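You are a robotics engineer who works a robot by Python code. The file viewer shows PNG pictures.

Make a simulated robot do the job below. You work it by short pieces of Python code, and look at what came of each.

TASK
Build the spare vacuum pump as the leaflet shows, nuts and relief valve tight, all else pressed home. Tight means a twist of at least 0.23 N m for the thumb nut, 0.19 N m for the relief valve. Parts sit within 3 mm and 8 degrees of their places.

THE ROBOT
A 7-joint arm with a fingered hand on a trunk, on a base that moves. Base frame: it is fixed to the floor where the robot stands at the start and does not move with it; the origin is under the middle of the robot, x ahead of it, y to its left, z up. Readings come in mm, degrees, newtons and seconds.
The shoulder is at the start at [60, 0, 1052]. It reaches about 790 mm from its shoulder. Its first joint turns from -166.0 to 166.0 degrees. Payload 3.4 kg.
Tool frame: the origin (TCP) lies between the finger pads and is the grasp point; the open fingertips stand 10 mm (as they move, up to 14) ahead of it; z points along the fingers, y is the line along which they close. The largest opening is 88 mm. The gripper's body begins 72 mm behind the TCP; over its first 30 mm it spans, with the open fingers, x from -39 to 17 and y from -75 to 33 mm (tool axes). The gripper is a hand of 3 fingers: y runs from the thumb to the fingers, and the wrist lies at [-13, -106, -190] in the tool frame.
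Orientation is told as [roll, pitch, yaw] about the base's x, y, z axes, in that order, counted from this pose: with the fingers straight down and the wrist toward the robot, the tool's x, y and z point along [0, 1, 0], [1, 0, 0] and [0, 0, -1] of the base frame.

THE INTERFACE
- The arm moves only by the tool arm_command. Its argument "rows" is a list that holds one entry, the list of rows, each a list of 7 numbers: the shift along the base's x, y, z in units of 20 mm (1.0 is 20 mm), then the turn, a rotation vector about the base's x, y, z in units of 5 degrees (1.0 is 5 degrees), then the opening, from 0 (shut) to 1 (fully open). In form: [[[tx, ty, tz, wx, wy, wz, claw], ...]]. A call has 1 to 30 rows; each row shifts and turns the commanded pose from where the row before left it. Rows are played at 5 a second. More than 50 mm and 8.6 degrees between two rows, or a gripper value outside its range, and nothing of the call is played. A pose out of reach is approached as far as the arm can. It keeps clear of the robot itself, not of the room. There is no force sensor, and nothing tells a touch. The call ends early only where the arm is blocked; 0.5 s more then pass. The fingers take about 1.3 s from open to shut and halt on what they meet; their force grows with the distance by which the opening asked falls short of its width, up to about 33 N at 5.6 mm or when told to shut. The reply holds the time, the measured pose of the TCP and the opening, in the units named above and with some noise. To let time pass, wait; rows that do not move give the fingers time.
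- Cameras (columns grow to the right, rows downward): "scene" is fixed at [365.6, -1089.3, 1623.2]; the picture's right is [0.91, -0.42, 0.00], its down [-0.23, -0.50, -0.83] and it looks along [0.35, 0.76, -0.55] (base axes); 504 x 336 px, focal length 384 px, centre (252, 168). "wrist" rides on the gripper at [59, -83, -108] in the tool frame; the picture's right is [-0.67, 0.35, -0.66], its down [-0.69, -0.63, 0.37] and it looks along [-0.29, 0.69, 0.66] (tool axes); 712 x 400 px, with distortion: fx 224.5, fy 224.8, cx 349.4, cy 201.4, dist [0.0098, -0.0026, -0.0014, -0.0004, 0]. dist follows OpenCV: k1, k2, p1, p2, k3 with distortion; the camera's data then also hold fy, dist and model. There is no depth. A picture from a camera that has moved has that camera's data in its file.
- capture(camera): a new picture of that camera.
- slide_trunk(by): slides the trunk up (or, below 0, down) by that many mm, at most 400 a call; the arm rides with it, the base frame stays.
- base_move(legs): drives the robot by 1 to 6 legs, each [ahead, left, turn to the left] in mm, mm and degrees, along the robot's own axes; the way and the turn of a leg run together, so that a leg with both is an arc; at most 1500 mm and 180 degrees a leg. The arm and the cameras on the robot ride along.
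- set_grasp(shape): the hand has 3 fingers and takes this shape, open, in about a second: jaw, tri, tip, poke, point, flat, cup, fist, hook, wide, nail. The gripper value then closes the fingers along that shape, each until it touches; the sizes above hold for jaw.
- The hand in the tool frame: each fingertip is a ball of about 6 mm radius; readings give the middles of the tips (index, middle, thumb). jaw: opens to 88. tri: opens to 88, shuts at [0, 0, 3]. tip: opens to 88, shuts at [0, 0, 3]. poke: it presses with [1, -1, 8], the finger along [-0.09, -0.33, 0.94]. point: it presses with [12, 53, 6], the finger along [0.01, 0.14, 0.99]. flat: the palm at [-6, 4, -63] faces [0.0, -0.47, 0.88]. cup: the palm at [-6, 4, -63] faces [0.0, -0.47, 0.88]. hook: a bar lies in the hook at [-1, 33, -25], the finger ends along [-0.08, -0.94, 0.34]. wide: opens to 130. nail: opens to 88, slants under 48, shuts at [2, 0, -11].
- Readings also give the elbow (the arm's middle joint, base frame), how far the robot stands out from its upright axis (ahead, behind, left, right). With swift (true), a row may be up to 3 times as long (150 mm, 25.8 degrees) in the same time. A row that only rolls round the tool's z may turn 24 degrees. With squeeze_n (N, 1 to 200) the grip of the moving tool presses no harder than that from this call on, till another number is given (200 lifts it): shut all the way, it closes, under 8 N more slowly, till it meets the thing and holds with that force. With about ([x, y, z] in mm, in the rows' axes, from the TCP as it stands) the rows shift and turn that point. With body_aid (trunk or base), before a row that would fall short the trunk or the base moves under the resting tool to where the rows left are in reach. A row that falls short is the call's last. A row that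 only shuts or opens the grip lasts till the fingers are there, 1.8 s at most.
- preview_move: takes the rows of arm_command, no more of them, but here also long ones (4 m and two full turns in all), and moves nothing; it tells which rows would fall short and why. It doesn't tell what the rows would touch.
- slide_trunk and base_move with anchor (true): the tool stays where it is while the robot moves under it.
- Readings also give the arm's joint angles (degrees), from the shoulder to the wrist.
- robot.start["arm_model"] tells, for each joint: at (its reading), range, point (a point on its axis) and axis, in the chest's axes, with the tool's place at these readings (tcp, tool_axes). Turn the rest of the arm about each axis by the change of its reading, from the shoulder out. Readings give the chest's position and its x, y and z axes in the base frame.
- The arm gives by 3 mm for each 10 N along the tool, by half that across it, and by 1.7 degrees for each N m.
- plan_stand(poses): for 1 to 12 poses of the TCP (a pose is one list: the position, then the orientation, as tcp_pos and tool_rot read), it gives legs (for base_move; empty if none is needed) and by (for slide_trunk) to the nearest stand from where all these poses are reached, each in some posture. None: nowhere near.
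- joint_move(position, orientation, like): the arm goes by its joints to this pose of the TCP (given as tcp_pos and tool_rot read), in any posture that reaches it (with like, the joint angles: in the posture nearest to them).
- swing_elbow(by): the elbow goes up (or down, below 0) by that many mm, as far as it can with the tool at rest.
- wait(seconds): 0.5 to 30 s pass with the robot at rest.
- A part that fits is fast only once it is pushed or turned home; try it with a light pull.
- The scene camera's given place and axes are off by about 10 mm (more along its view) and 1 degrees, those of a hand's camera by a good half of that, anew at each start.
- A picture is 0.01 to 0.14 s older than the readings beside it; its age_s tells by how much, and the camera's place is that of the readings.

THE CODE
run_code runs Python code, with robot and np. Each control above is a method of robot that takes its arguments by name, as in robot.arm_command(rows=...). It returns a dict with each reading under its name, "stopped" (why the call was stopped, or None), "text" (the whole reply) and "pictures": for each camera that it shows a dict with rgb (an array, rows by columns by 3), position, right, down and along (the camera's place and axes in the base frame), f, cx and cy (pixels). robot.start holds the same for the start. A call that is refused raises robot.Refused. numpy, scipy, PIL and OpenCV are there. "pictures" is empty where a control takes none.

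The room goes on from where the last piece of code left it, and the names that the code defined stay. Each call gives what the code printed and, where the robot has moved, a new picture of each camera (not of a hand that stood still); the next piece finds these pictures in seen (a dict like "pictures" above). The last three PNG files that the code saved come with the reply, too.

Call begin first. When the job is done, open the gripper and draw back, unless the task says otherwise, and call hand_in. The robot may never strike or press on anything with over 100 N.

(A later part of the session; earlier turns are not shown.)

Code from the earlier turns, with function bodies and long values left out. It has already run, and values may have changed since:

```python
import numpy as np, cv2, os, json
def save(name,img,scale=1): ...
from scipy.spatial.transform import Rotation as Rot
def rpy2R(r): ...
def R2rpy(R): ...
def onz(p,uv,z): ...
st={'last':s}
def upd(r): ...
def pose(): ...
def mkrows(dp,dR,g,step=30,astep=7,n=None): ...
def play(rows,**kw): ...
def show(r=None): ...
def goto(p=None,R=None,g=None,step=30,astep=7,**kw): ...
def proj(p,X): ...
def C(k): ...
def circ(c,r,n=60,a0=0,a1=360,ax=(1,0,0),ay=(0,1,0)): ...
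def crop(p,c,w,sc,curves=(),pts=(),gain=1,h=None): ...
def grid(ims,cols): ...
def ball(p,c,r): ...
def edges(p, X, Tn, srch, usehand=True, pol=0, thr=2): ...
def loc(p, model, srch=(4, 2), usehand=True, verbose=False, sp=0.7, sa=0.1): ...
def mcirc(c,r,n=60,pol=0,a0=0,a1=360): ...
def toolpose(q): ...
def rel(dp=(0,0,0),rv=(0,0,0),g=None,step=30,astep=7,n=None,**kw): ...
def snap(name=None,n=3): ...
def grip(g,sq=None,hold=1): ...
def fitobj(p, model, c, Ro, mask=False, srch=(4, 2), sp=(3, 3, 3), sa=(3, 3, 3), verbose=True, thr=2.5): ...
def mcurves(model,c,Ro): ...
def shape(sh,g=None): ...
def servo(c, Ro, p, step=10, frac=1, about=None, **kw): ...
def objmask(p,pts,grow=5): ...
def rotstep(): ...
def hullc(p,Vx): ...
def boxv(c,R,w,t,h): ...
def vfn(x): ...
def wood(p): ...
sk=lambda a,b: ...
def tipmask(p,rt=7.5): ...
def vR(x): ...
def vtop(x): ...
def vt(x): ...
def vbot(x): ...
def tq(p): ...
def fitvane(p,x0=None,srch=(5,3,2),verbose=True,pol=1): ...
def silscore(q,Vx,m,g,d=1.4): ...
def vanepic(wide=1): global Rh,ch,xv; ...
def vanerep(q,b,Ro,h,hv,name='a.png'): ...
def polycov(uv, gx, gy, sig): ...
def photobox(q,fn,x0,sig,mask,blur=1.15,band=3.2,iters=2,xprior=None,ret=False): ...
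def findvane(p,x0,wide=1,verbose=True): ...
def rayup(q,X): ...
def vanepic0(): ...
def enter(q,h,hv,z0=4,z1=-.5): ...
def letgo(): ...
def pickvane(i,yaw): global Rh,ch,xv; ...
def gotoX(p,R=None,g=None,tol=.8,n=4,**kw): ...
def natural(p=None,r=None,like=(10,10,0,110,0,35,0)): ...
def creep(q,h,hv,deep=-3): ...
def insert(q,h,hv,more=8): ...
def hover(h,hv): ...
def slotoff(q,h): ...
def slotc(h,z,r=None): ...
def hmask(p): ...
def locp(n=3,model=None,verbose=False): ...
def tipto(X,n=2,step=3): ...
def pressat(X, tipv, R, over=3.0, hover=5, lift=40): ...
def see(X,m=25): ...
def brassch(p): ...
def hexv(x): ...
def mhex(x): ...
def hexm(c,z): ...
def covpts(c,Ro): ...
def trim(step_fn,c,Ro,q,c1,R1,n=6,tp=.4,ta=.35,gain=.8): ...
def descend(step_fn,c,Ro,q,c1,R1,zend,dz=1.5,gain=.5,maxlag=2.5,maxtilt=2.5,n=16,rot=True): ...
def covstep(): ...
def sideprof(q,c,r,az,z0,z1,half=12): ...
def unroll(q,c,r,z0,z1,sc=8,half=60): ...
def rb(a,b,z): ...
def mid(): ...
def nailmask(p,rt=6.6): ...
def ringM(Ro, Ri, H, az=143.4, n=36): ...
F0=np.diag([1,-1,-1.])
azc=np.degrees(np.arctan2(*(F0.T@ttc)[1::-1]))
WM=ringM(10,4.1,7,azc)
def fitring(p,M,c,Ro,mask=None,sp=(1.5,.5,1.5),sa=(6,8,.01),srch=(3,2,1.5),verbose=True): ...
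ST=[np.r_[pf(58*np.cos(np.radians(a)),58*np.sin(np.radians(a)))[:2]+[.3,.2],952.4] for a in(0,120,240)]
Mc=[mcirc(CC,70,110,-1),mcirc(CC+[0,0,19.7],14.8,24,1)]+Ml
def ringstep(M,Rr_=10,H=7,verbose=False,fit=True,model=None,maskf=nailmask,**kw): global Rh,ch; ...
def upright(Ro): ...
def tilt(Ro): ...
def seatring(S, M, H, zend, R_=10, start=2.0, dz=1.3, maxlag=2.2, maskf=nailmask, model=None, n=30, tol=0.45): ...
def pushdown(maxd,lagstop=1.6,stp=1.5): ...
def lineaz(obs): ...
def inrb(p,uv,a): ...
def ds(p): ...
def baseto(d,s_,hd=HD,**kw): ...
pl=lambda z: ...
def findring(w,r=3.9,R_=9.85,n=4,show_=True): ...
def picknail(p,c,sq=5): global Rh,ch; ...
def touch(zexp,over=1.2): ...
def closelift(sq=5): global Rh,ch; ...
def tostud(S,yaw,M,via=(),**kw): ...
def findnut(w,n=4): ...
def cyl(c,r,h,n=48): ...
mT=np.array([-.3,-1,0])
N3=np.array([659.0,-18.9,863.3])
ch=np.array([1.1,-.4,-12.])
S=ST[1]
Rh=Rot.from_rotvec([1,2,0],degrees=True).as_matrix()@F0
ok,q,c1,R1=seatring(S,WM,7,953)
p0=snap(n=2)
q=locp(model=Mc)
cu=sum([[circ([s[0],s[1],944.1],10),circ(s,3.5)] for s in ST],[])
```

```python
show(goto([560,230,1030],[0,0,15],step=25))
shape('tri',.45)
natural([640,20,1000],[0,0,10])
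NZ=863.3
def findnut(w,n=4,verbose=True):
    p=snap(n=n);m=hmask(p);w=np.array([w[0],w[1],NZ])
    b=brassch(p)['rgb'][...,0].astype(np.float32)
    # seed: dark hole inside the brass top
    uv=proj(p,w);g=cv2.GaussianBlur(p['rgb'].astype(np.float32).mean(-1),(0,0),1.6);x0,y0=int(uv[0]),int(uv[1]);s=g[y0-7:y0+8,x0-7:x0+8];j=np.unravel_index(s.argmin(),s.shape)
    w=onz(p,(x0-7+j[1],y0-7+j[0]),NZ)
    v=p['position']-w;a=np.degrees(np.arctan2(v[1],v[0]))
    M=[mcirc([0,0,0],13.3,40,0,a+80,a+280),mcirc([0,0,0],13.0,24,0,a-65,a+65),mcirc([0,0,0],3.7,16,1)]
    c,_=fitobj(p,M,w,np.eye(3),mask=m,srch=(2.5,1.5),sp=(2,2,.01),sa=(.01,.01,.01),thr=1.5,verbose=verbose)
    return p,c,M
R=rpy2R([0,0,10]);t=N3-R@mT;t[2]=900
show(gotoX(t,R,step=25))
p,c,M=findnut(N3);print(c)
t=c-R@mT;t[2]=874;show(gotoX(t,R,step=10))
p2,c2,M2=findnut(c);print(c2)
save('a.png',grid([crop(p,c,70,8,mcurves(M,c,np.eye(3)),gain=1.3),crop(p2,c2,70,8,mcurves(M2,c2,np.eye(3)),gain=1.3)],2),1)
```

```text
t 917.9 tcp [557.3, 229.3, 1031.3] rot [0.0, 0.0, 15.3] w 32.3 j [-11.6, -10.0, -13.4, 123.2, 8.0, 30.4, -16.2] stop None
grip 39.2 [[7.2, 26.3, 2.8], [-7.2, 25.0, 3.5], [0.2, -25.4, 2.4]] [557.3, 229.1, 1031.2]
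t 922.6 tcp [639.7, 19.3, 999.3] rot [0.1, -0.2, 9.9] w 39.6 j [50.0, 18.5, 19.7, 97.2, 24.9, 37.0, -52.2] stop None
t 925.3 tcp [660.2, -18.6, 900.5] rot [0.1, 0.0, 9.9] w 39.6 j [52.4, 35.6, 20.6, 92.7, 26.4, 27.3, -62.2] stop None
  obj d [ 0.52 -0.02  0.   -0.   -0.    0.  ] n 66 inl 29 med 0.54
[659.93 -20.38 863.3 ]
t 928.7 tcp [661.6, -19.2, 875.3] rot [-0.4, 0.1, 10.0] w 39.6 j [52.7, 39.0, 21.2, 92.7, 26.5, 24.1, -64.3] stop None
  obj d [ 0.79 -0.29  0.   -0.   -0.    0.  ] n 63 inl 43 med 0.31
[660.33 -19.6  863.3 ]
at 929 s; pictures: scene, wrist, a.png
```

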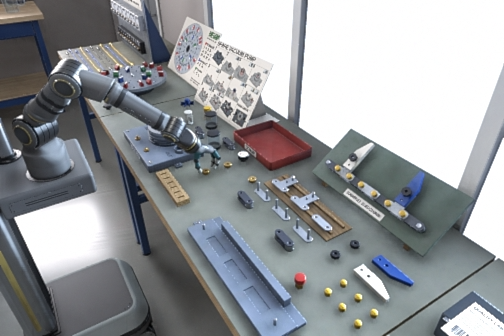

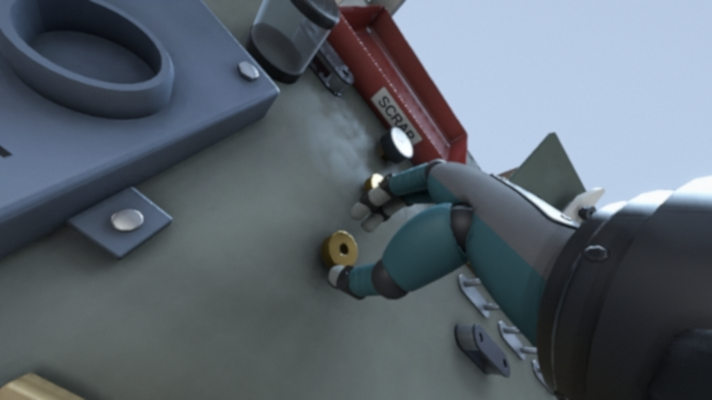

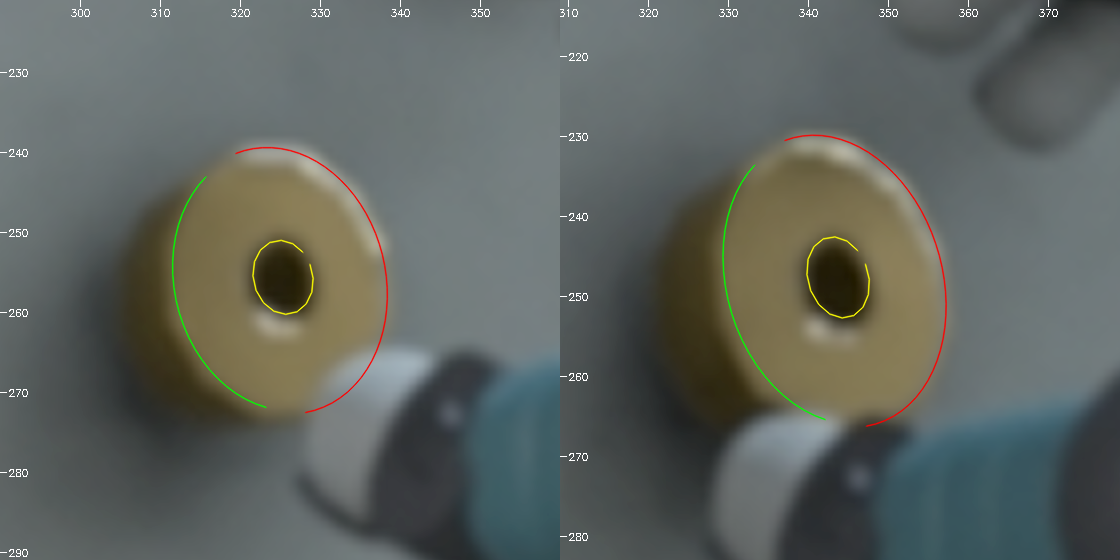

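```python
NM=[mcirc([0,0,0],13.3,40,0,azc+80,azc+280),mcirc([0,0,0],3.7,20,1),mcirc([0,0,-9.3],12.6,24,0,azc-65,azc+65),mcirc([0,0,0],13.1,20,0,azc-60,azc+60)]
def trimask(p,rt=6.3):
    q=tq(p);m=np.zeros((400,712),np.uint8);t=np.array(p['tips'])
    cv2.fillConvexPoly(m,cv2.convexHull(np.vstack([proj(q,ball(q,t[2],rt+.7)),proj(q,ball(q,t[2]+[0,-3,-22],rt+2)),[[385,255],[385,290]]]).astype(np.int32)),1)
    cv2.fillPoly(m,[np.array([(376,255),(392,222),(385,172),(430,152),(500,168),(575,212),(712,165),(712,400),(535,400),(528,340),(470,275),(400,305),(380,290)])],1)
    return m
def picknut(c,R,sq=10,z=861.6):
    global ch,Rh
    t=c-R@mT;t[2]=z+3;gotoX(t,R,step=5,n=2);touch(z,0)
    p0=snap(n=2);grip(0,6,hold=1);grip(0,sq,hold=1);z=pose()[0][2]
    rel([0,0,24],step=8);upd(robot.wait(seconds=.6));print(st['last']['fingertips'],st['last']['grip_width'])
    p=snap(n=4);ch,Rh=fitring(p,NM,[-.2,-.7,z-NZ],F0,mask=trimask(p),sp=(1.5,1.2,.4),sa=(2,2,.01))
    save('a.png',grid([crop(p0,(352,242),60,10,gain=1.3),crop(tq(p),(352,242),60,10,mcurves(NM,ch,Rh),gain=1.3)],2))
picknut(c2,R)
```

```text
touch [661.6, -18.3, 861.6] lag 0.0
grip 21.6 [[6.9, 15.7, 3.4], [-7.4, 16.5, 2.7], [0.3, -17.6, 2.2]] [661.6, -18.4, 861.5]
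grip 20.9 [[7.2, 14.6, 3.5], [-8.5, 14.5, 3.3], [-0.6, -17.3, 2.2]] [661.7, -18.4, 861.5]
[[7.2, 14.6, 3.5], [-8.5, 14.5, 3.3], [-0.6, -17.3, 2.2]] 20.3
  obj d [-0.16  0.56 -0.07  2.86 -1.09  0.  ] n 65 inl 42 med 0.27
  ring [-0.36 -0.14 -1.87] tilt [ 2.86 -1.09  0.  ]
at 936 s; pictures: scene, wrist, a.png
```

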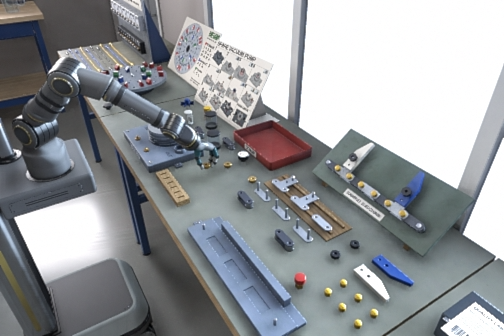

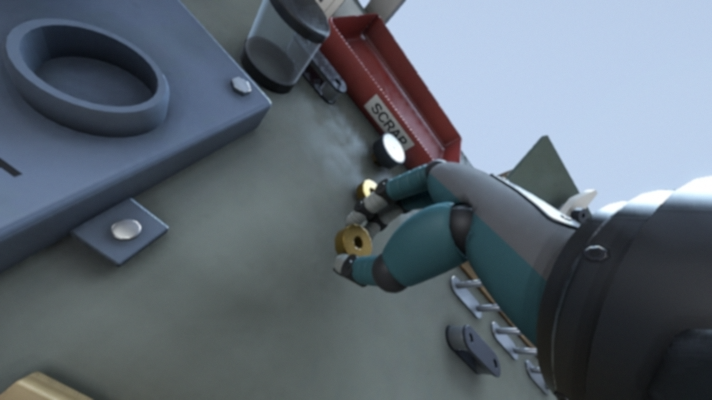

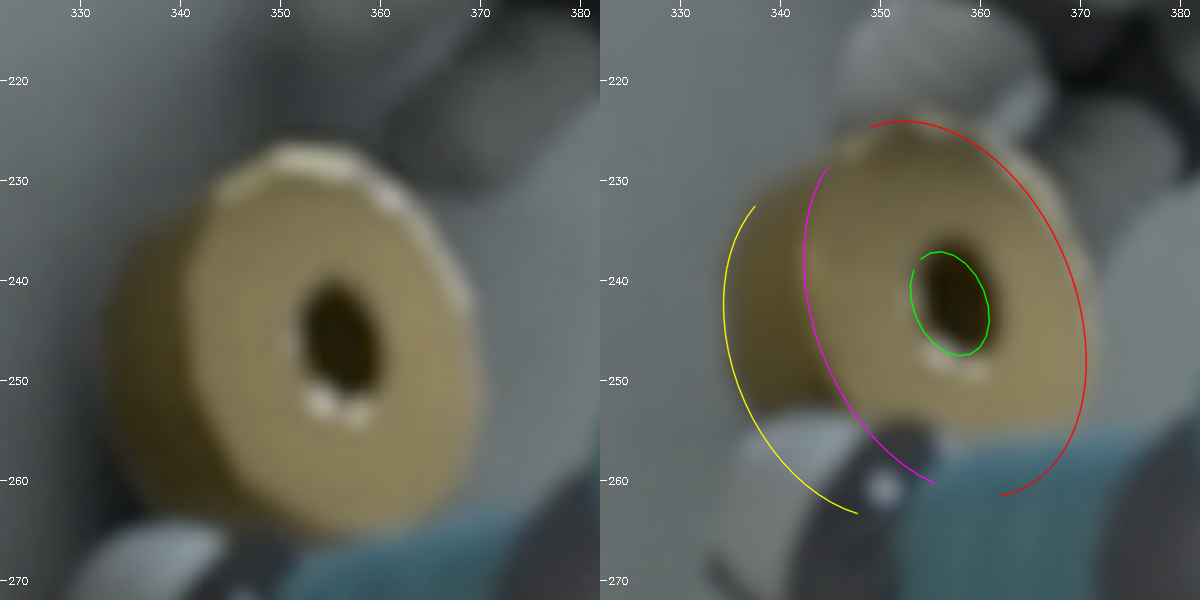

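```python
Rh=Rot.from_rotvec([1,0,0],degrees=True).as_matrix()@F0
show(goto([640,0,1010],step=25))
show(goto([570,179,1020],[0,0,10],step=25))
def sweep(P,y0,y1):
    P0,Rc=pose();R0=rpy2R([0,0,y0]);rows=mkrows(np.array(P,float)-P0,R0@Rc.T,st['g'],60,20)
    n0=len(rows);n=int(abs(y1-y0)/10);rows+=[[0,0,0,0,0,(y1-y0)/n/5,st['g']]]*n
    t=robot.preview_move(rows=[[[float(x) for x in row] for row in rows]])['text'].split('\n')[0]
    print(P,y0,y1,'n0',n0,t[:200])
for S in ST:
    for y0,y1 in [(70,-70),(90,-110)]:sweep([S[0],S[1],960],y0,y1)
```

```text
t 937.6 tcp [636.3, 1.0, 1010.5] rot [0.1, -0.1, 10.0] w 20.3 j [51.8, 19.2, 19.3, 94.3, 24.9, 40.0, -53.5] stop None
t 939.7 tcp [572.5, 176.7, 1018.7] rot [-0.3, 0.4, 9.9] w 20.4 j [40.1, -6.8, 27.3, 121.7, 23.5, 30.7, -31.6] stop None
[np.float64(648.8103865872806), np.float64(239.72033473866182), 960] 70 -70 n0 4 every row is in reach
[np.float64(648.8103865872806), np.float64(239.72033473866182), 960] 90 -110 n0 5 every row is in reach
[np.float64(556.0320057777159), np.float64(278.24528839671797), 960] 70 -70 n0 4 every row is in reach
[np.float64(556.0320057777159), np.float64(278.24528839671797), 960] 90 -110 n0 5 every row is in reach
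[np.float64(569.0576076350034), np.float64(178.63437686462015), 960] 70 -70 n0 4 every row is in reach
[np.float64(569.0576076350034), np.float64(178.63437686462015), 960] 90 -110 n0 5 every row is in reach
at 940 s; pictures: scene, wrist
```

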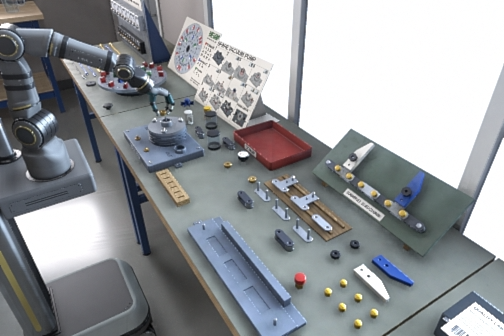

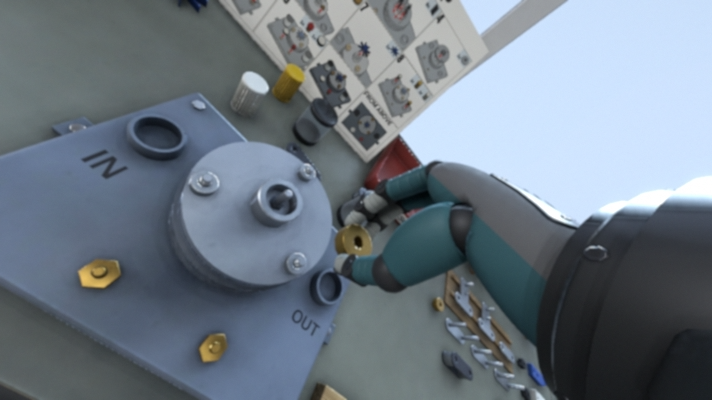

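```python
S=ST[2]
natural([S[0],S[1],1005],[0,0,10])
show(goto([S[0],S[1],990],[0,0,70]))
def roll(a,stp=15,dz=0,dxy=(0,0),**kw):
    n=int(np.ceil(abs(a)/stp));P,Rc=pose();ax=-Rc[:,2]
    row=[dxy[0]/n/20,dxy[1]/n/20,dz/n/20,0,0,a/n/5,st['g']]
    if abs(a/n)>8.5:row[3:6]=list(ax*a/n/5)
    return play([row]*n,**kw)
for i in range(7):
    r=roll(-20,7);show(r)
    q=locp(n=2,model=Mc);P,Rr=toolpose(q);print('     true',P.round(1),R2rpy(Rr).round(1),q['d'].round(2))
```

```text
t 941.4 tcp [570.4, 178.7, 1005.2] rot [0.0, -0.3, 9.9] w 20.7 j [0.5, -6.3, -10.2, 124.8, 16.7, 25.9, -26.5] stop None
t 943.7 tcp [568.0, 180.3, 989.6] rot [0.2, 0.1, 70.0] w 20.9 j [-1.1, 14.7, -25.0, 104.5, 47.3, 68.1, -106.9] stop None
t 944.8 tcp [568.3, 180.1, 989.3] rot [0.1, 0.1, 50.1] w 20.9 j [-4.4, 6.8, -25.8, 113.9, 47.2, 52.5, -91.2] stop None
     true [567.8 179.1 989.8] [ 0.1  0.2 50.1] [-0.64 -0.76  0.31 -0.07  0.02  0.01]
t 946.6 tcp [567.6, 180.1, 989.1] rot [0.1, 0.2, 30.1] w 20.9 j [-7.6, -0.5, -24.4, 121.6, 40.4, 36.1, -68.3] stop None
     true [567.1 179.3 989.6] [ 0.1  0.2 30.1] [-0.42 -0.56  0.31 -0.06  0.02  0.02]
t 947.8 tcp [567.6, 178.1, 989.7] rot [0.1, 0.2, 10.2] w 20.4 j [-7.2, -4.6, -18.0, 126.0, 18.0, 23.7, -28.5] stop None
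     true [568.  178.2 988.6] [ 0.1  0.3 10.2] [ 0.4   0.05 -0.97 -0.04  0.05  0.02]
t 949.0 tcp [567.2, 178.5, 990.2] rot [0.0, 0.4, -9.9] w 20.3 j [0.9, -5.5, -3.1, 127.0, -19.9, 23.9, 28.6] stop None
     true [567.7 178.7 989. ] [-0.   0.4 -9.9] [ 0.66  0.23 -0.92 -0.03  0.05  0.02]
t 950.2 tcp [568.2, 177.2, 990.0] rot [0.0, -0.1, -30.1] w 20.4 j [2.7, -3.2, 5.3, 124.7, -40.9, 35.4, 68.9] stop None
     true [568.2 178.5 989.4] [  0.1  -0.  -30. ] [-0.21  0.93 -0.33  0.04  0.03  0.08]
t 951.3 tcp [568.2, 177.4, 990.3] rot [0.0, 0.4, -50.2] w 20.5 j [0.7, 2.3, 8.0, 118.3, -44.3, 50.9, 90.7] stop None
     true [568.1 178.7 989.7] [  0.    0.4 -50.1] [-0.35  0.86 -0.39  0.04  0.03  0.04]
t 952.4 tcp [568.6, 177.2, 989.9] rot [-0.1, 0.0, -70.1] w 20.5 j [-1.8, 9.6, 8.4, 109.9, -42.8, 65.9, 107.2] stop None
     true [568.5 178.5 989.3] [ -0.1  -0.  -70.1] [-0.21  0.84 -0.47 -0.01  0.01  0.03]
at 952 s; pictures: scene, wrist
```

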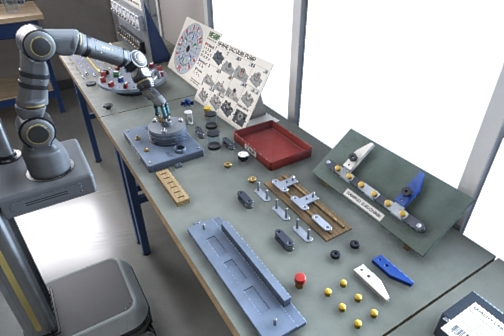

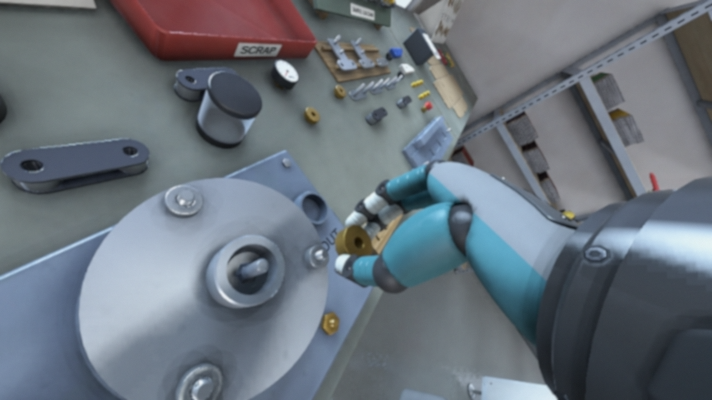

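```python
show(roll(130,8))
def nstep(fit=False,**kw):return ringstep(NM,13.3,14,fit=fit,maskf=trimask,**kw)
q,c1,R1=nstep(True,verbose=True,sp=(1,.7,.3),sa=(1,1,.01));print(c1-S,tilt(R1))
Rh=Rot.from_rotvec([1,0,0],degrees=True).as_matrix()@F0
q,c1,R1=nstep()
servo(S+[0,0,14+6],upright(R1),q,step=6);rel()
q,c1,R1=nstep(True,verbose=True,sp=(.7,.5,.2),sa=(.5,.5,.01));print(c1-S,tilt(R1));show()
save('a.png',grid([crop(q,(345,245),70,10,mcurves(NM,c1,R1)+[circ(S,3.5),circ(c1-R1[:,2]*14,3.9)],gain=1.3),crop(q,(290,230),280,2.5,[m[0] for m in Mc])],2))
```

```text
t 956.4 tcp [568.1, 177.6, 990.3] rot [0.2, 0.4, 60.1] w 20.8 j [-1.9, 10.8, -24.8, 109.2, 47.3, 60.5, -99.3] stop None
  obj d [-0.85  0.24 -0.25 -0.58 -1.51 -0.  ] n 67 inl 48 med 0.33
  ring [-1.21  0.09 -2.12] tilt [ 0.42 -1.51  0.01]
  loc [-0.25  0.82 -0.17 -0.02  0.01  0.03] n 250 inl 210 med 0.18
[-0.12 -0.63 39.68] 1.5417704328893753
  obj d [-0.08 -0.03 -0.09 -0.27 -0.45 -0.  ] n 66 inl 42 med 0.32
  ring [-1.29  0.06 -2.21] tilt [ 0.73 -0.45  0.  ]
  loc [-0.07 -0.34 -0.13 -0.03  0.02  0.01] n 234 inl 181 med 0.15
[-0.51 -0.6  20.59] 0.6369070206064587
t 957.8 tcp [567.1, 179.3, 971.3] rot [-0.2, -0.9, 60.1] w 21.4 j [-0.7, 12.3, -24.2, 111.7, 51.2, 58.4, -104.4] stop None
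at 958 s; pictures: scene, wrist, a.png
```

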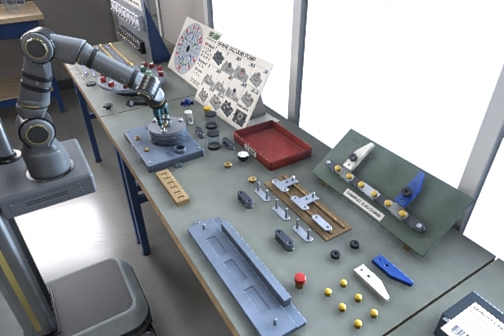

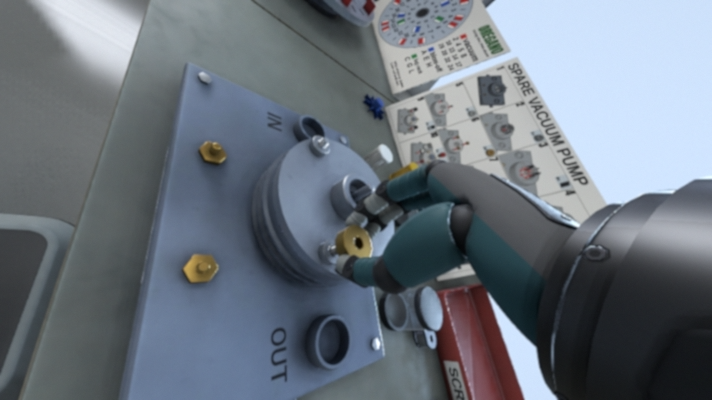

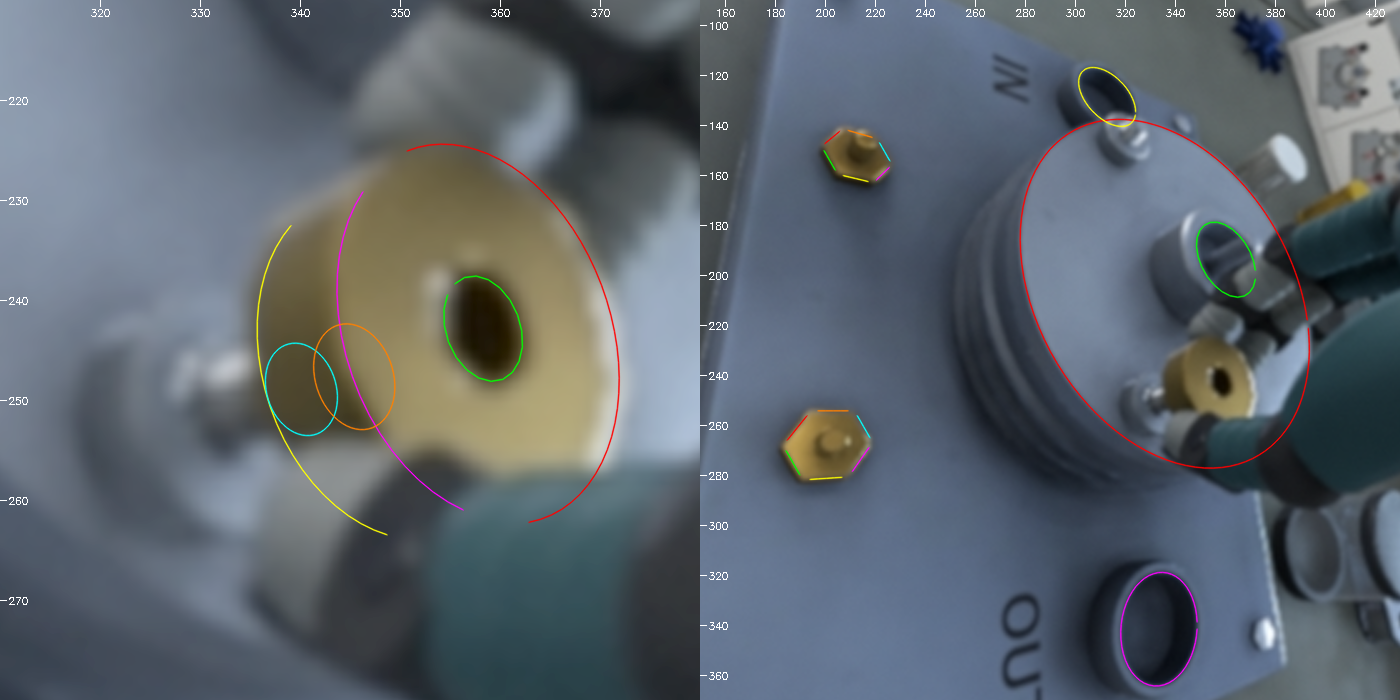

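```python
ok,q,c1,R1=seatring(S,NM,14,959.5,R_=13.3,maskf=trimask,maxlag=2.0,dz=1.1);print(ok,c1-S);show();print(st['last']['fingertips'])
q,c1,R1=nstep(True,verbose=True,sp=(.7,.5,.5),sa=(1.5,1.5,.01));print(c1-S,tilt(R1))
save('a.png',crop(q,(345,245),70,10,mcurves(NM,c1,R1)+[circ(S,3.5),circ(c1-R1[:,2]*14,3.9)],gain=1.3))
```

```text
e -0.01 -0.05 up 2.34 lag 0.0
  e 0.70 0.52 up 2.06 lag 0.8
  e 0.09 0.14 up 1.76 lag 0.4
  e 0.72 -0.03 up 0.27 lag 0.0
  e 0.42 0.35 up 0.79 lag 0.5
  e -0.45 0.26 up 0.13 lag 0.0
  e -0.44 0.02 up 0.33 lag 0.2
  e 0.20 0.05 up -1.61 lag 0.0
  e -0.04 0.07 up -1.95 lag 0.8
  e 0.00 -0.11 up -2.30 lag 1.4
  e 0.06 -0.30 up -3.08 lag 2.6
resist
False [-0.14 -0.3  10.92]
t 964.3 tcp [568.0, 179.1, 961.0] rot [-0.2, -1.2, 60.2] w 21.4 j [-0.2, 13.5, -23.8, 112.3, 52.6, 57.5, -106.3] stop None
[[7.2, 15.0, 3.1], [-7.5, 15.1, 3.2], [-1.3, -16.9, 2.4]]
  obj d [-0.03  0.36 -0.86 -1.37 -1.03 -0.  ] n 66 inl 52 med 0.29
  ring [-1.32  0.43 -3.07] tilt [-0.64 -1.48  0.02]
  loc [-0.16 -0.24 -0.07 -0.07  0.03  0.02] n 218 inl 164 med 0.16
[ 0.07 -0.01 11.78] 2.455706653187816
at 964 s; pictures: scene, wrist, a.png
```

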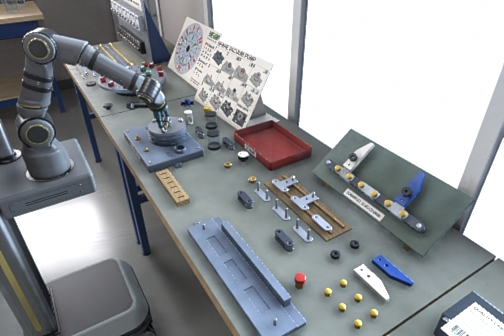

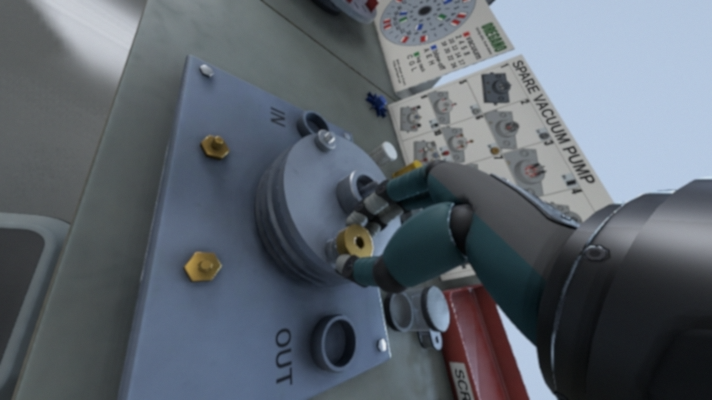

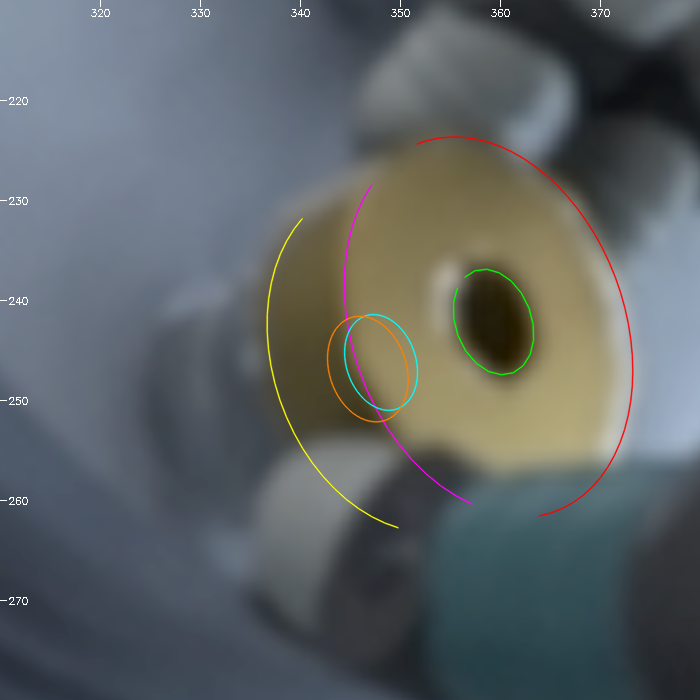

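```python
def turn(a,dz=0,dxy=(0,0),stp=6,level=False):
    P,Rc=pose();ab=Rc@ch;n=int(np.ceil(abs(a)/stp))
    rv=np.array([0,0,a],float)
    if level:
        y=R2rpy(Rc)[2];rv=Rot.from_matrix(rpy2R([0,0,y+a])@Rc.T).as_rotvec(degrees=True)
    return play([[dxy[0]/n/20,dxy[1]/n/20,dz/n/20,*(rv/n/5),st['g']]]*n,about=[float(v) for v in ab])
ims=[]
for i in range(4):
    r=turn(-30,dz=-.2,level=(i==0));
    q,c1,R1=nstep(True,sp=(.5,.5,.5),sa=(1,1,.01));print(r['tcp_pos'],r['tool_rot'],'nut',(c1-S).round(2),'ch',ch.round(1),r['fingertips'])
    ims.append(crop(q,(348,243),60,8,mcurves(NM,c1,R1),gain=1.3))
    if r['stopped']:break
save('a.png',grid(ims,4))
```

```text
[568.5, 179.2, 961.0] [0.1, -0.3, 30.5] nut [ 0.23  0.03 11.58] ch [-1.   0.4 -3.1] [[7.2, 15.0, 3.1], [-7.5, 15.1, 3.2], [-0.3, -17.3, 0.9]]
[568.4, 179.0, 960.7] [0.1, -0.2, 0.3] nut [-0.56 -0.11 10.74] ch [-0.8  0.1 -2.8] [[7.2, 15.0, 3.1], [-7.5, 15.1, 3.2], [-0.3, -17.3, 0.9]]
[568.3, 180.5, 961.6] [0.2, 0.0, -30.0] nut [-0.44 -0.16 11.16] ch [-0.9  0.2 -3.1] [[7.2, 15.0, 3.1], [-7.5, 15.1, 3.2], [-0.4, -17.2, 1.3]]
[568.4, 180.1, 961.2] [0.4, -0.1, -59.6] nut [-0.5  -0.47 11.09] ch [-0.8  0.4 -3.3] [[6.9, 14.7, 3.3], [-7.5, 15.1, 3.2], [-0.2, -17.4, 2.2]]
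at 971 s; pictures: scene, wrist, a.png
```

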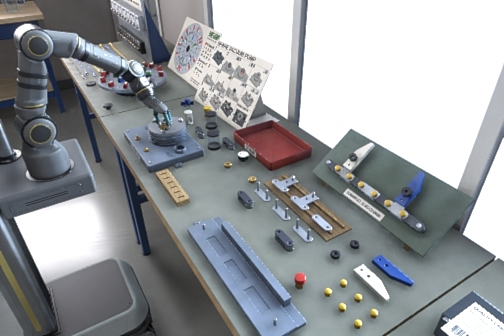

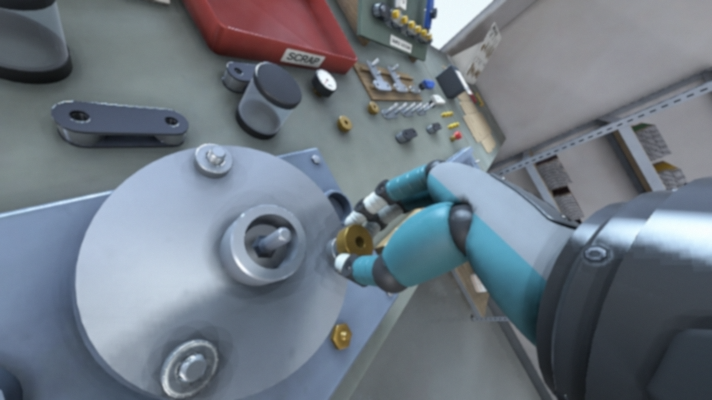

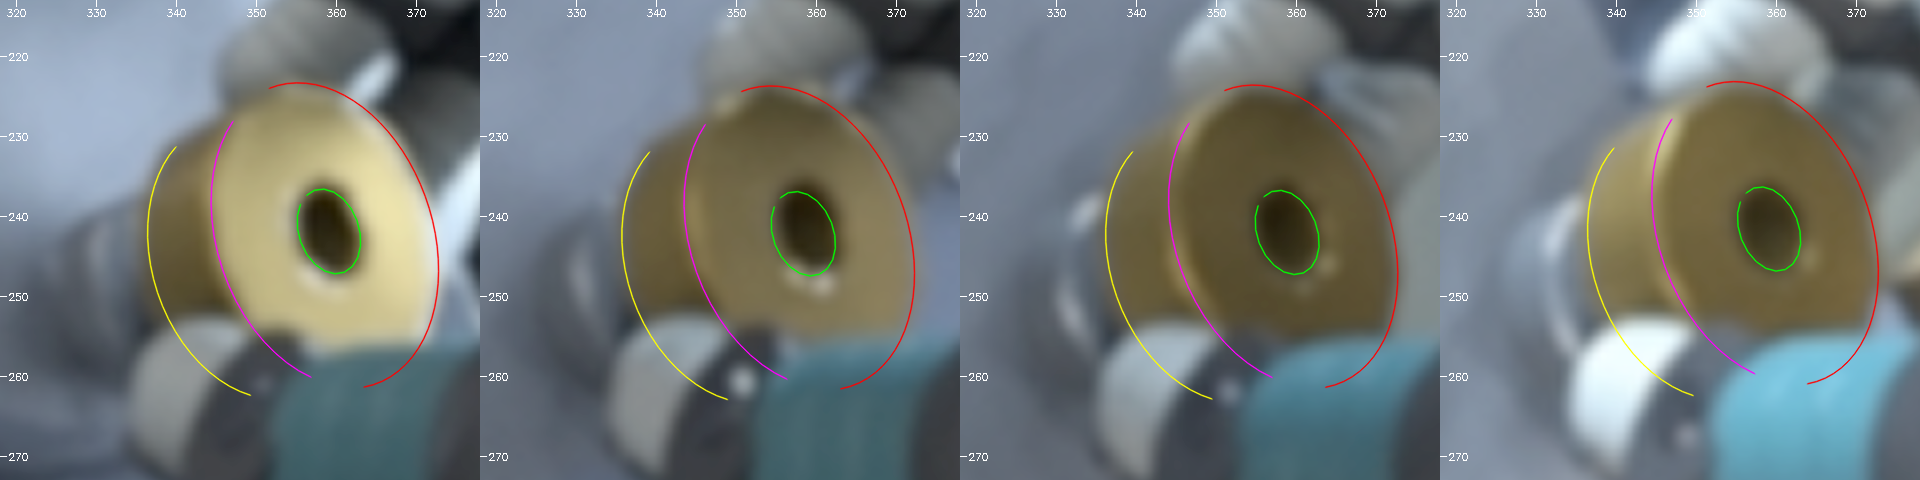

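```python
turn(-30,dz=-.1)
grip(.42,hold=1);show()
def nutz(S,z0,n=3,verbose=False,free=.25):
    p=snap(n=n);c=np.array([S[0],S[1],z0]);m=objmask(p,cyl(c,14,14,16),4)|trimask(p)
    q=loc(p,Mc,usehand=m,sp=.45,sa=.05)
    v=q['position']-c;a=np.degrees(np.arctan2(v[1],v[0]))
    M=[mcirc([0,0,0],13.3,40,0,a+80,a+280),mcirc([0,0,0],3.7,20,1),mcirc([0,0,-9.3],12.6,24,0,a-65,a+65),mcirc([0,0,0],13.1,20,0,a-60,a+60)]
    c,_=fitobj(q,M,c,np.eye(3),mask=trimask(p),srch=(3,2,1.5),sp=(free,free,2),sa=(.01,.01,.01),thr=1.5,verbose=verbose)
    return q,c,M
q0,c0,M0=nutz(S,963.4,verbose=True);print(c0-S)
ch=np.array([-.6,-.1,-2.])
turn(160,stp=8);show()
q,c,M=nutz(S,c0[2],verbose=True);print(c-S,toolpose(q)[0]-S)
save('a.png',grid([crop(q0,c0,60,10,mcurves(M0,c0,np.eye(3)),gain=1.3),crop(q,c,60,10,mcurves(M,c,np.eye(3)),gain=1.3)],2))
```

```text
grip 36.6 [[8.2, 23.5, 2.9], [-7.4, 25.1, 3.0], [-0.6, -24.0, 2.1]] [569.3, 179.7, 960.9]
t 973.3 tcp [569.3, 179.7, 960.9] rot [0.2, -0.1, -89.6] w 36.6 j [-12.4, 19.6, -3.0, 102.3, -36.1, 73.3, 121.6] stop None
  obj d [-0.27  0.32  0.72 -0.    0.    0.  ] n 83 inl 57 med 0.23
[-0.27  0.32 11.72]
t 977.8 tcp [568.8, 179.0, 959.6] rot [-0.1, 0.1, 70.0] w 37.2 j [-0.4, 17.4, -24.2, 107.2, 50.2, 64.5, -111.5] stop None
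  obj d [-0.25  0.12 -0.47  0.    0.   -0.  ] n 83 inl 49 med 0.44
[-0.25  0.12 11.25] [-1.01  0.99  6.82]
at 978 s; pictures: scene, wrist, a.png
```

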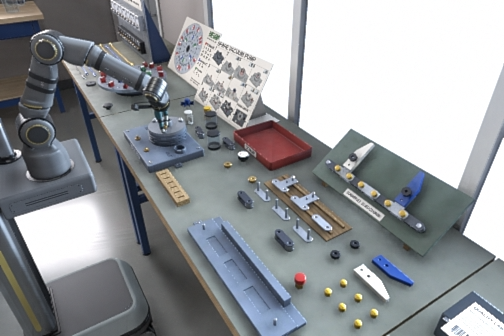

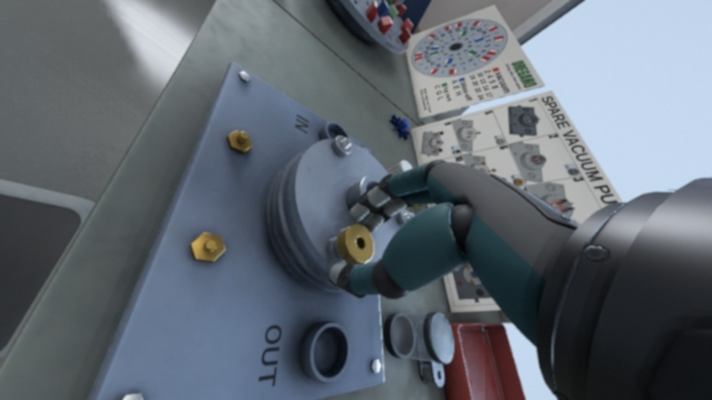

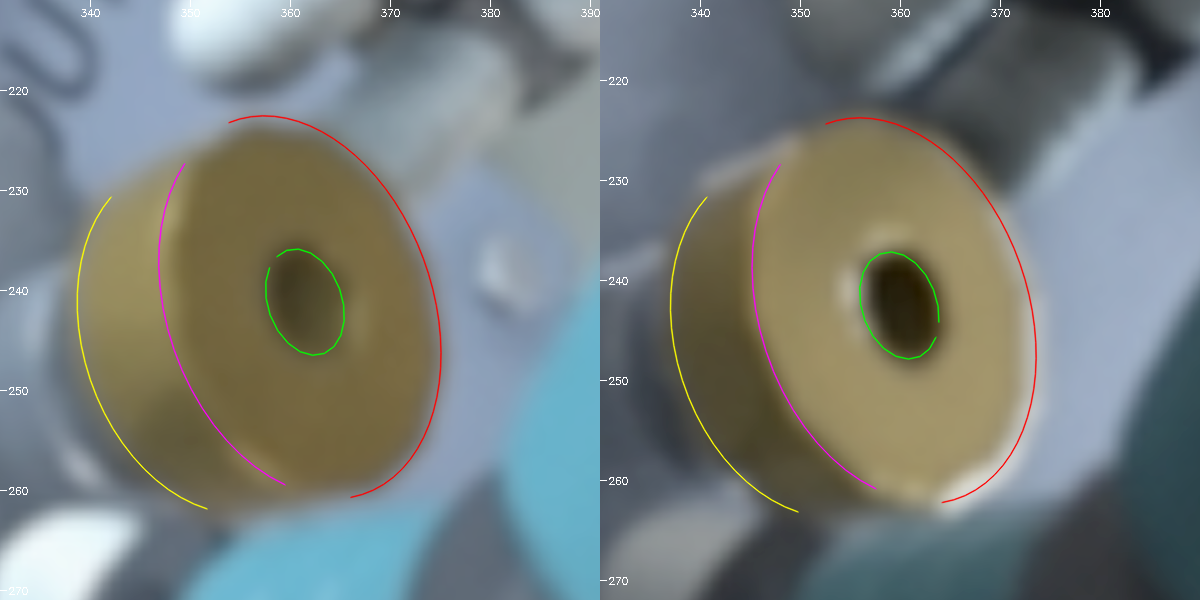

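```python
mG=np.array([-.6,-.2,-2.])
def align(q,c,off=0,mg=None,tol=.5,n=2,S_=None):
    mg=mG if mg is None else mg
    for i in range(n):
        P,Rr=toolpose(q);y=R2rpy(Rr)[2];Rn=rpy2R([0,0,y]);t=np.array(c)+[0,0,off]-Rn@mg
        if np.linalg.norm(t-P)<tol and i:break
        rel(t-P,Rot.from_matrix(Rn@Rr.T).as_rotvec(degrees=True),step=4);rel()
        p=snap(n=2);q=loc(p,Mc,usehand=objmask(p,cyl(c,14,14,16),4)|trimask(p),sp=.45,sa=.05)
    return q
def stroke(S,q,c,ang=160,dz=-1.2,sq=12,back=True,off=0):
    global ch
    ch=mG.copy();q=align(q,[S[0],S[1],c[2]],off)
    e=toolpose(q)[0]+toolpose(q)[1]@mG-[S[0],S[1],c[2]]
    st['g']=0;r=play([[0,0,0,0,0,0,0]]*2,squeeze_n=sq);t0=r['fingertips']
    r=turn(-ang,dz=dz,stp=7);t1=r['fingertips'];pe=snap(n=2)
    print('e',e.round(1),'end',r['tcp_pos'],r['tool_rot'],r['stopped'],t0,t1)
    st['g']=.42;play([[0,0,0,0,0,0,.42]]*2)
    if back:turn(ang,stp=8)
    q,c,M=nutz(S,c[2]-.5);print('   t',st['last']['time'],'nut',(c-S).round(2))
    return q,c,M,pe
ims=[]
for i in range(2):
    q,c,M,pe=stroke(S,q,c);ims+=[crop(pe,(355,243),60,8,gain=1.3),crop(q,c,60,8,mcurves(M,c,np.eye(3)),gain=1.3)]
save('a.png',grid(ims,4))
```

```text
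e [ 0.3 -0.   0.1] end [571.0, 178.6, 961.7] [0.4, -0.2, -89.8] None [[7.9, 13.7, 3.3], [-7.0, 14.4, 3.4], [0.4, -18.5, 1.6]] [[7.8, 13.1, 4.6], [-8.0, 15.2, 3.1], [-0.7, -16.8, 2.0]]
   t 991.7 nut [-0.22 -0.04 10.72]
e [-0.1 -0.1  0.3] end [568.7, 178.5, 960.4] [0.3, 0.1, -90.1] None [[6.8, 15.2, 3.4], [-6.7, 14.4, 3.5], [-0.5, -18.4, 1.9]] [[8.0, 15.4, 2.8], [-7.4, 14.3, 3.1], [0.2, -17.2, 2.4]]
   t 1005.5 nut [-0.24  0.09 10.26]
at 1005 s; pictures: scene, wrist, a.png
```

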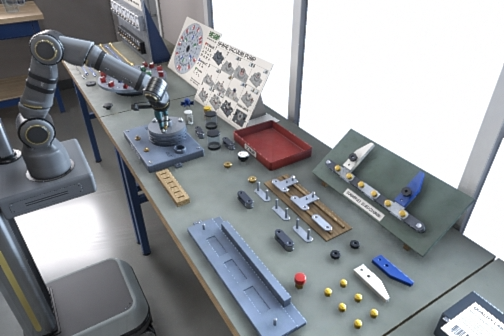

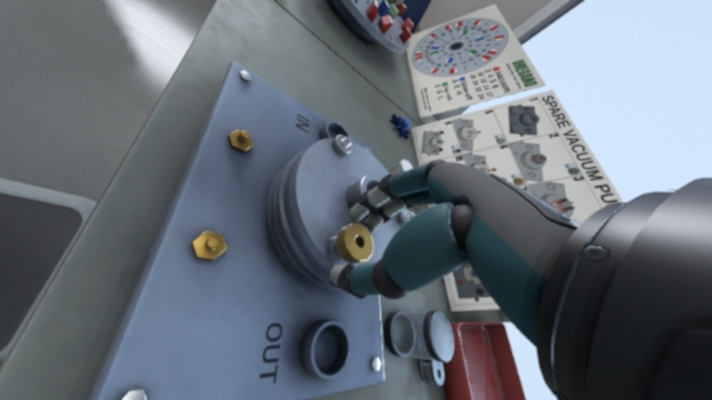

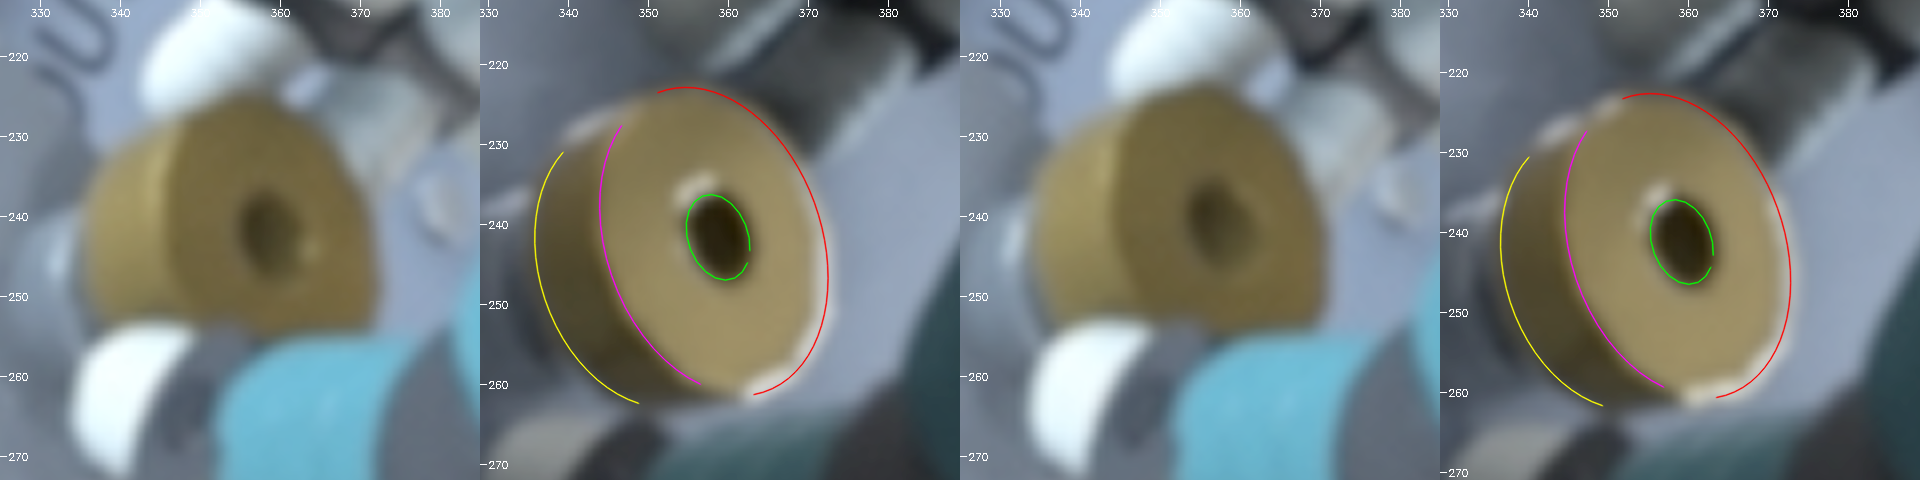

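```python
H2=[(q,c)];ims=[]
for i in range(5):
    q,c,M,pe=stroke(S,q,c,dz=-.8);H2.append((q,c));ims+=[crop(q,c,60,6,gain=1.3)]
save('a.png',grid(ims,5))
```

```text
e [-0.3  0.1  0. ] end [569.5, 178.9, 960.4] [0.2, -0.4, -89.8] None [[8.2, 13.1, 2.8], [-8.0, 14.6, 2.5], [-0.4, -17.6, 1.2]] [[8.2, 13.1, 2.8], [-8.0, 14.6, 2.5], [-0.9, -16.9, 2.7]]
   t 1019.2 nut [-0.24  0.04  9.83]
e [ 0.2 -0.2  0.4] end [570.4, 177.7, 959.8] [0.2, -0.5, -90.1] None [[6.5, 14.1, 3.2], [-8.4, 14.1, 3.6], [-0.2, -17.8, 2.3]] [[7.6, 13.4, 2.5], [-7.0, 16.0, 2.4], [-0.7, -16.9, 2.5]]
   t 1033.2 nut [-0.29  0.19  9.08]
e [ 0.6 -0.1 -0.6] end [569.0, 177.6, 959.3] [0.0, 0.0, -90.3] None [[7.9, 14.1, 2.9], [-7.4, 13.9, 3.6], [0.0, -17.0, 1.9]] [[7.6, 14.9, 3.2], [-8.4, 14.6, 2.7], [0.9, -17.5, 2.0]]
   t 1048.4 nut [-0.32  0.24  8.56]
e [-0.6  0.3  0.5] end [568.2, 178.6, 959.7] [0.4, -0.4, -90.3] None [[6.5, 13.7, 4.6], [-8.6, 14.8, 3.1], [0.1, -16.8, 2.0]] [[8.8, 12.3, 3.9], [-6.9, 15.2, 3.2], [0.1, -16.8, 2.0]]
   t 1062.5 nut [-0.21  0.15  7.68]
e [ 0.2 -0.2  0.1] end [569.3, 178.6, 958.1] [0.0, 0.0, -90.4] None [[6.6, 14.5, 3.5], [-7.2, 14.8, 3.1], [0.2, -18.0, 1.9]] [[6.4, 13.7, 2.8], [-7.1, 15.8, 3.2], [-0.3, -17.4, 2.1]]
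   t 1077.4 nut [-0.29  0.16  7.28]
at 1077 s; pictures: scene, wrist, a.png
```

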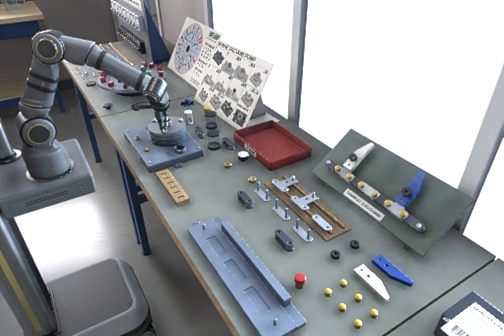

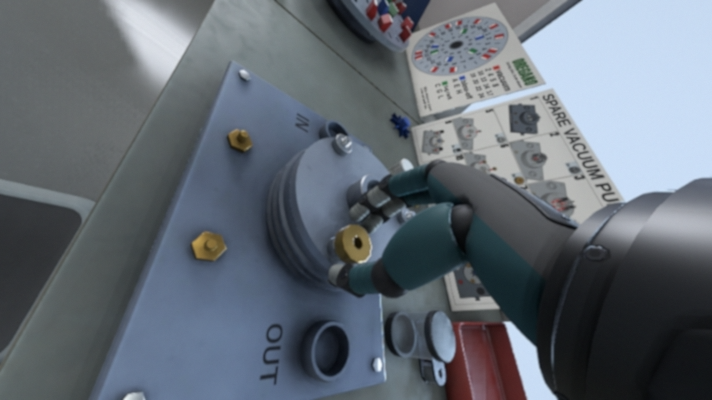

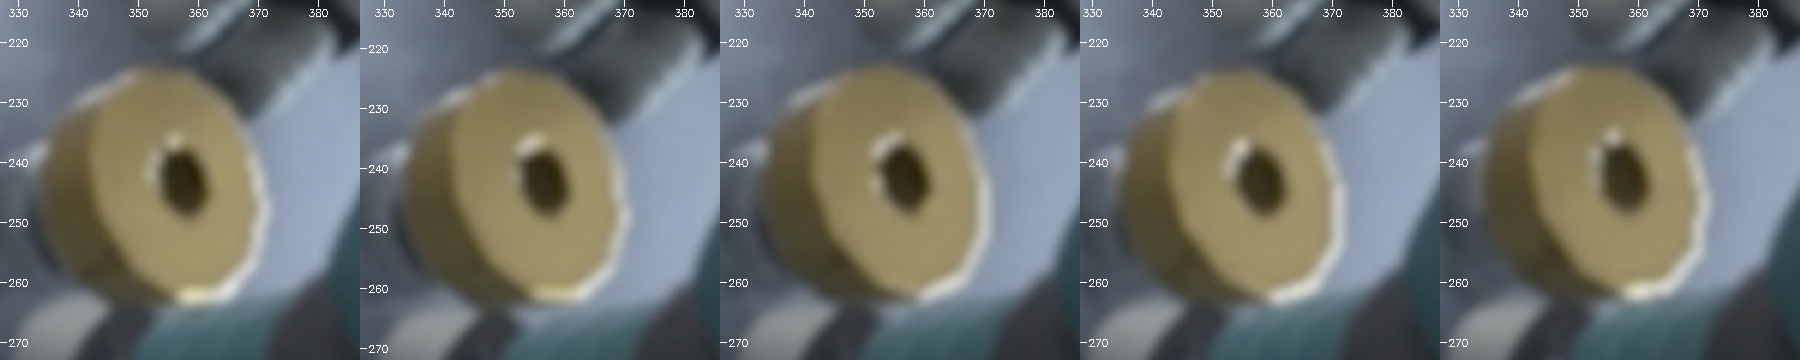

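```python
def phase(q,c,k=12,R_=13.2,mask=None):
    v=q['position']-c;a=np.degrees(np.arctan2(v[1],v[0]));res=[]
    Z=0;W=0
    for cc,r,a0,a1,n in [([0,0,0],R_,a+85,a+275,80),([0,0,0],R_-.2,a-65,a+65,50),([0,0,-9.3],R_-.6,a-65,a+65,50)]:
        X,U,T,_=mcirc(c+cc,r,n,0,a0,a1);e,nn,ok,b=edges(q,X,(U,T),1.5,trimask(q) if mask is None else mask,0,1.5)
        if ok.sum()<15:continue
        th=np.arctan2(U[:,1],U[:,0])[ok];d=((e-proj(q,X))*nn).sum(1)[ok];w=np.minimum(b[ok],12)
        A=np.c_[np.cos(k*th),np.sin(k*th),np.ones_like(th),np.cos(th),np.sin(th),np.cos(2*th),np.sin(2*th),np.cos(3*th),np.sin(3*th)]
        x=np.linalg.lstsq(A*w[:,None],d*w,rcond=None)[0];z=x[0]+1j*x[1];res.append((round(np.degrees(np.angle(z))/k%(360/k),1),round(abs(z),2)));Z+=z*(w**2).sum();W+=(w**2).sum()
    return round(np.degrees(np.angle(Z))/k%(360/k),1),round(abs(Z)/W,2),res
for q_,c_ in H2:print(phase(q_,c_))
ims=[]
for i in range(2):
    q,c,M,pe=stroke(S,q,c,dz=-.7);H2.append((q,c));ims+=[crop(pe,(355,243),60,8,gain=1.3),crop(q,c,60,8,gain=1.3)];print(phase(q,c))
save('a.png',grid(ims,4))
```

```text
(np.float64(6.9), np.float64(0.11), [(np.float64(6.3), np.float64(0.05)), (np.float64(6.3), np.float64(0.13)), (np.float64(7.6), np.float64(0.26))])
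(np.float64(2.9), np.float64(0.16), [(np.float64(28.5), np.float64(0.1)), (np.float64(4.8), np.float64(0.14)), (np.float64(3.9), np.float64(0.47))])
(np.float64(28.8), np.float64(0.15), [(np.float64(26.8), np.float64(0.17)), (np.float64(29.0), np.float64(0.12)), (np.float64(2.6), np.float64(0.27))])
(np.float64(17.9), np.float64(0.21), [(np.float64(18.9), np.float64(0.25)), (np.float64(16.8), np.float64(0.2)), (np.float64(14.3), np.float64(0.14))])
(np.float64(14.3), np.float64(0.08), [(np.float64(17.4), np.float64(0.07)), (np.float64(10.7), np.float64(0.17)), (np.float64(17.5), np.float64(0.1))])
(np.float64(7.7), np.float64(0.11), [(np.float64(9.9), np.float64(0.11)), (np.float64(7.1), np.float64(0.19)), (np.float64(2.5), np.float64(0.1))])
e [ 0.1 -0.1 -0.1] end [569.8, 178.2, 957.9] [0.1, -0.1, -90.1] None [[7.4, 14.3, 4.3], [-8.4, 14.2, 3.2], [0.1, -17.7, 2.9]] [[7.4, 14.3, 4.3], [-7.8, 15.3, 3.4], [-0.1, -16.5, 2.7]]
   t 1091.4 nut [-0.25  0.1   6.93]
(np.float64(24.8), np.float64(0.18), [(np.float64(23.6), np.float64(0.22)), (np.float64(24.6), np.float64(0.11)), (np.float64(28.1), np.float64(0.25))])
e [0.5 0.  0.5] end [576.9, 179.7, 954.8] [0.1, 0.0, -90.1] None [[7.4, 15.1, 2.5], [-7.4, 14.7, 3.3], [-0.1, -17.9, 2.0]] [[6.9, 9.3, 1.9], [-6.0, 17.0, 4.8], [2.6, -12.1, 1.8]]
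   t 1105.9 nut [-0.25  0.19  6.57]
(np.float64(5.2), np.float64(0.08), [(np.float64(10.7), np.float64(0.09)), (np.float64(4.8), np.float64(0.12)), (np.float64(0.7), np.float64(0.26))])
at 1106 s; pictures: scene, wrist, a.png
```

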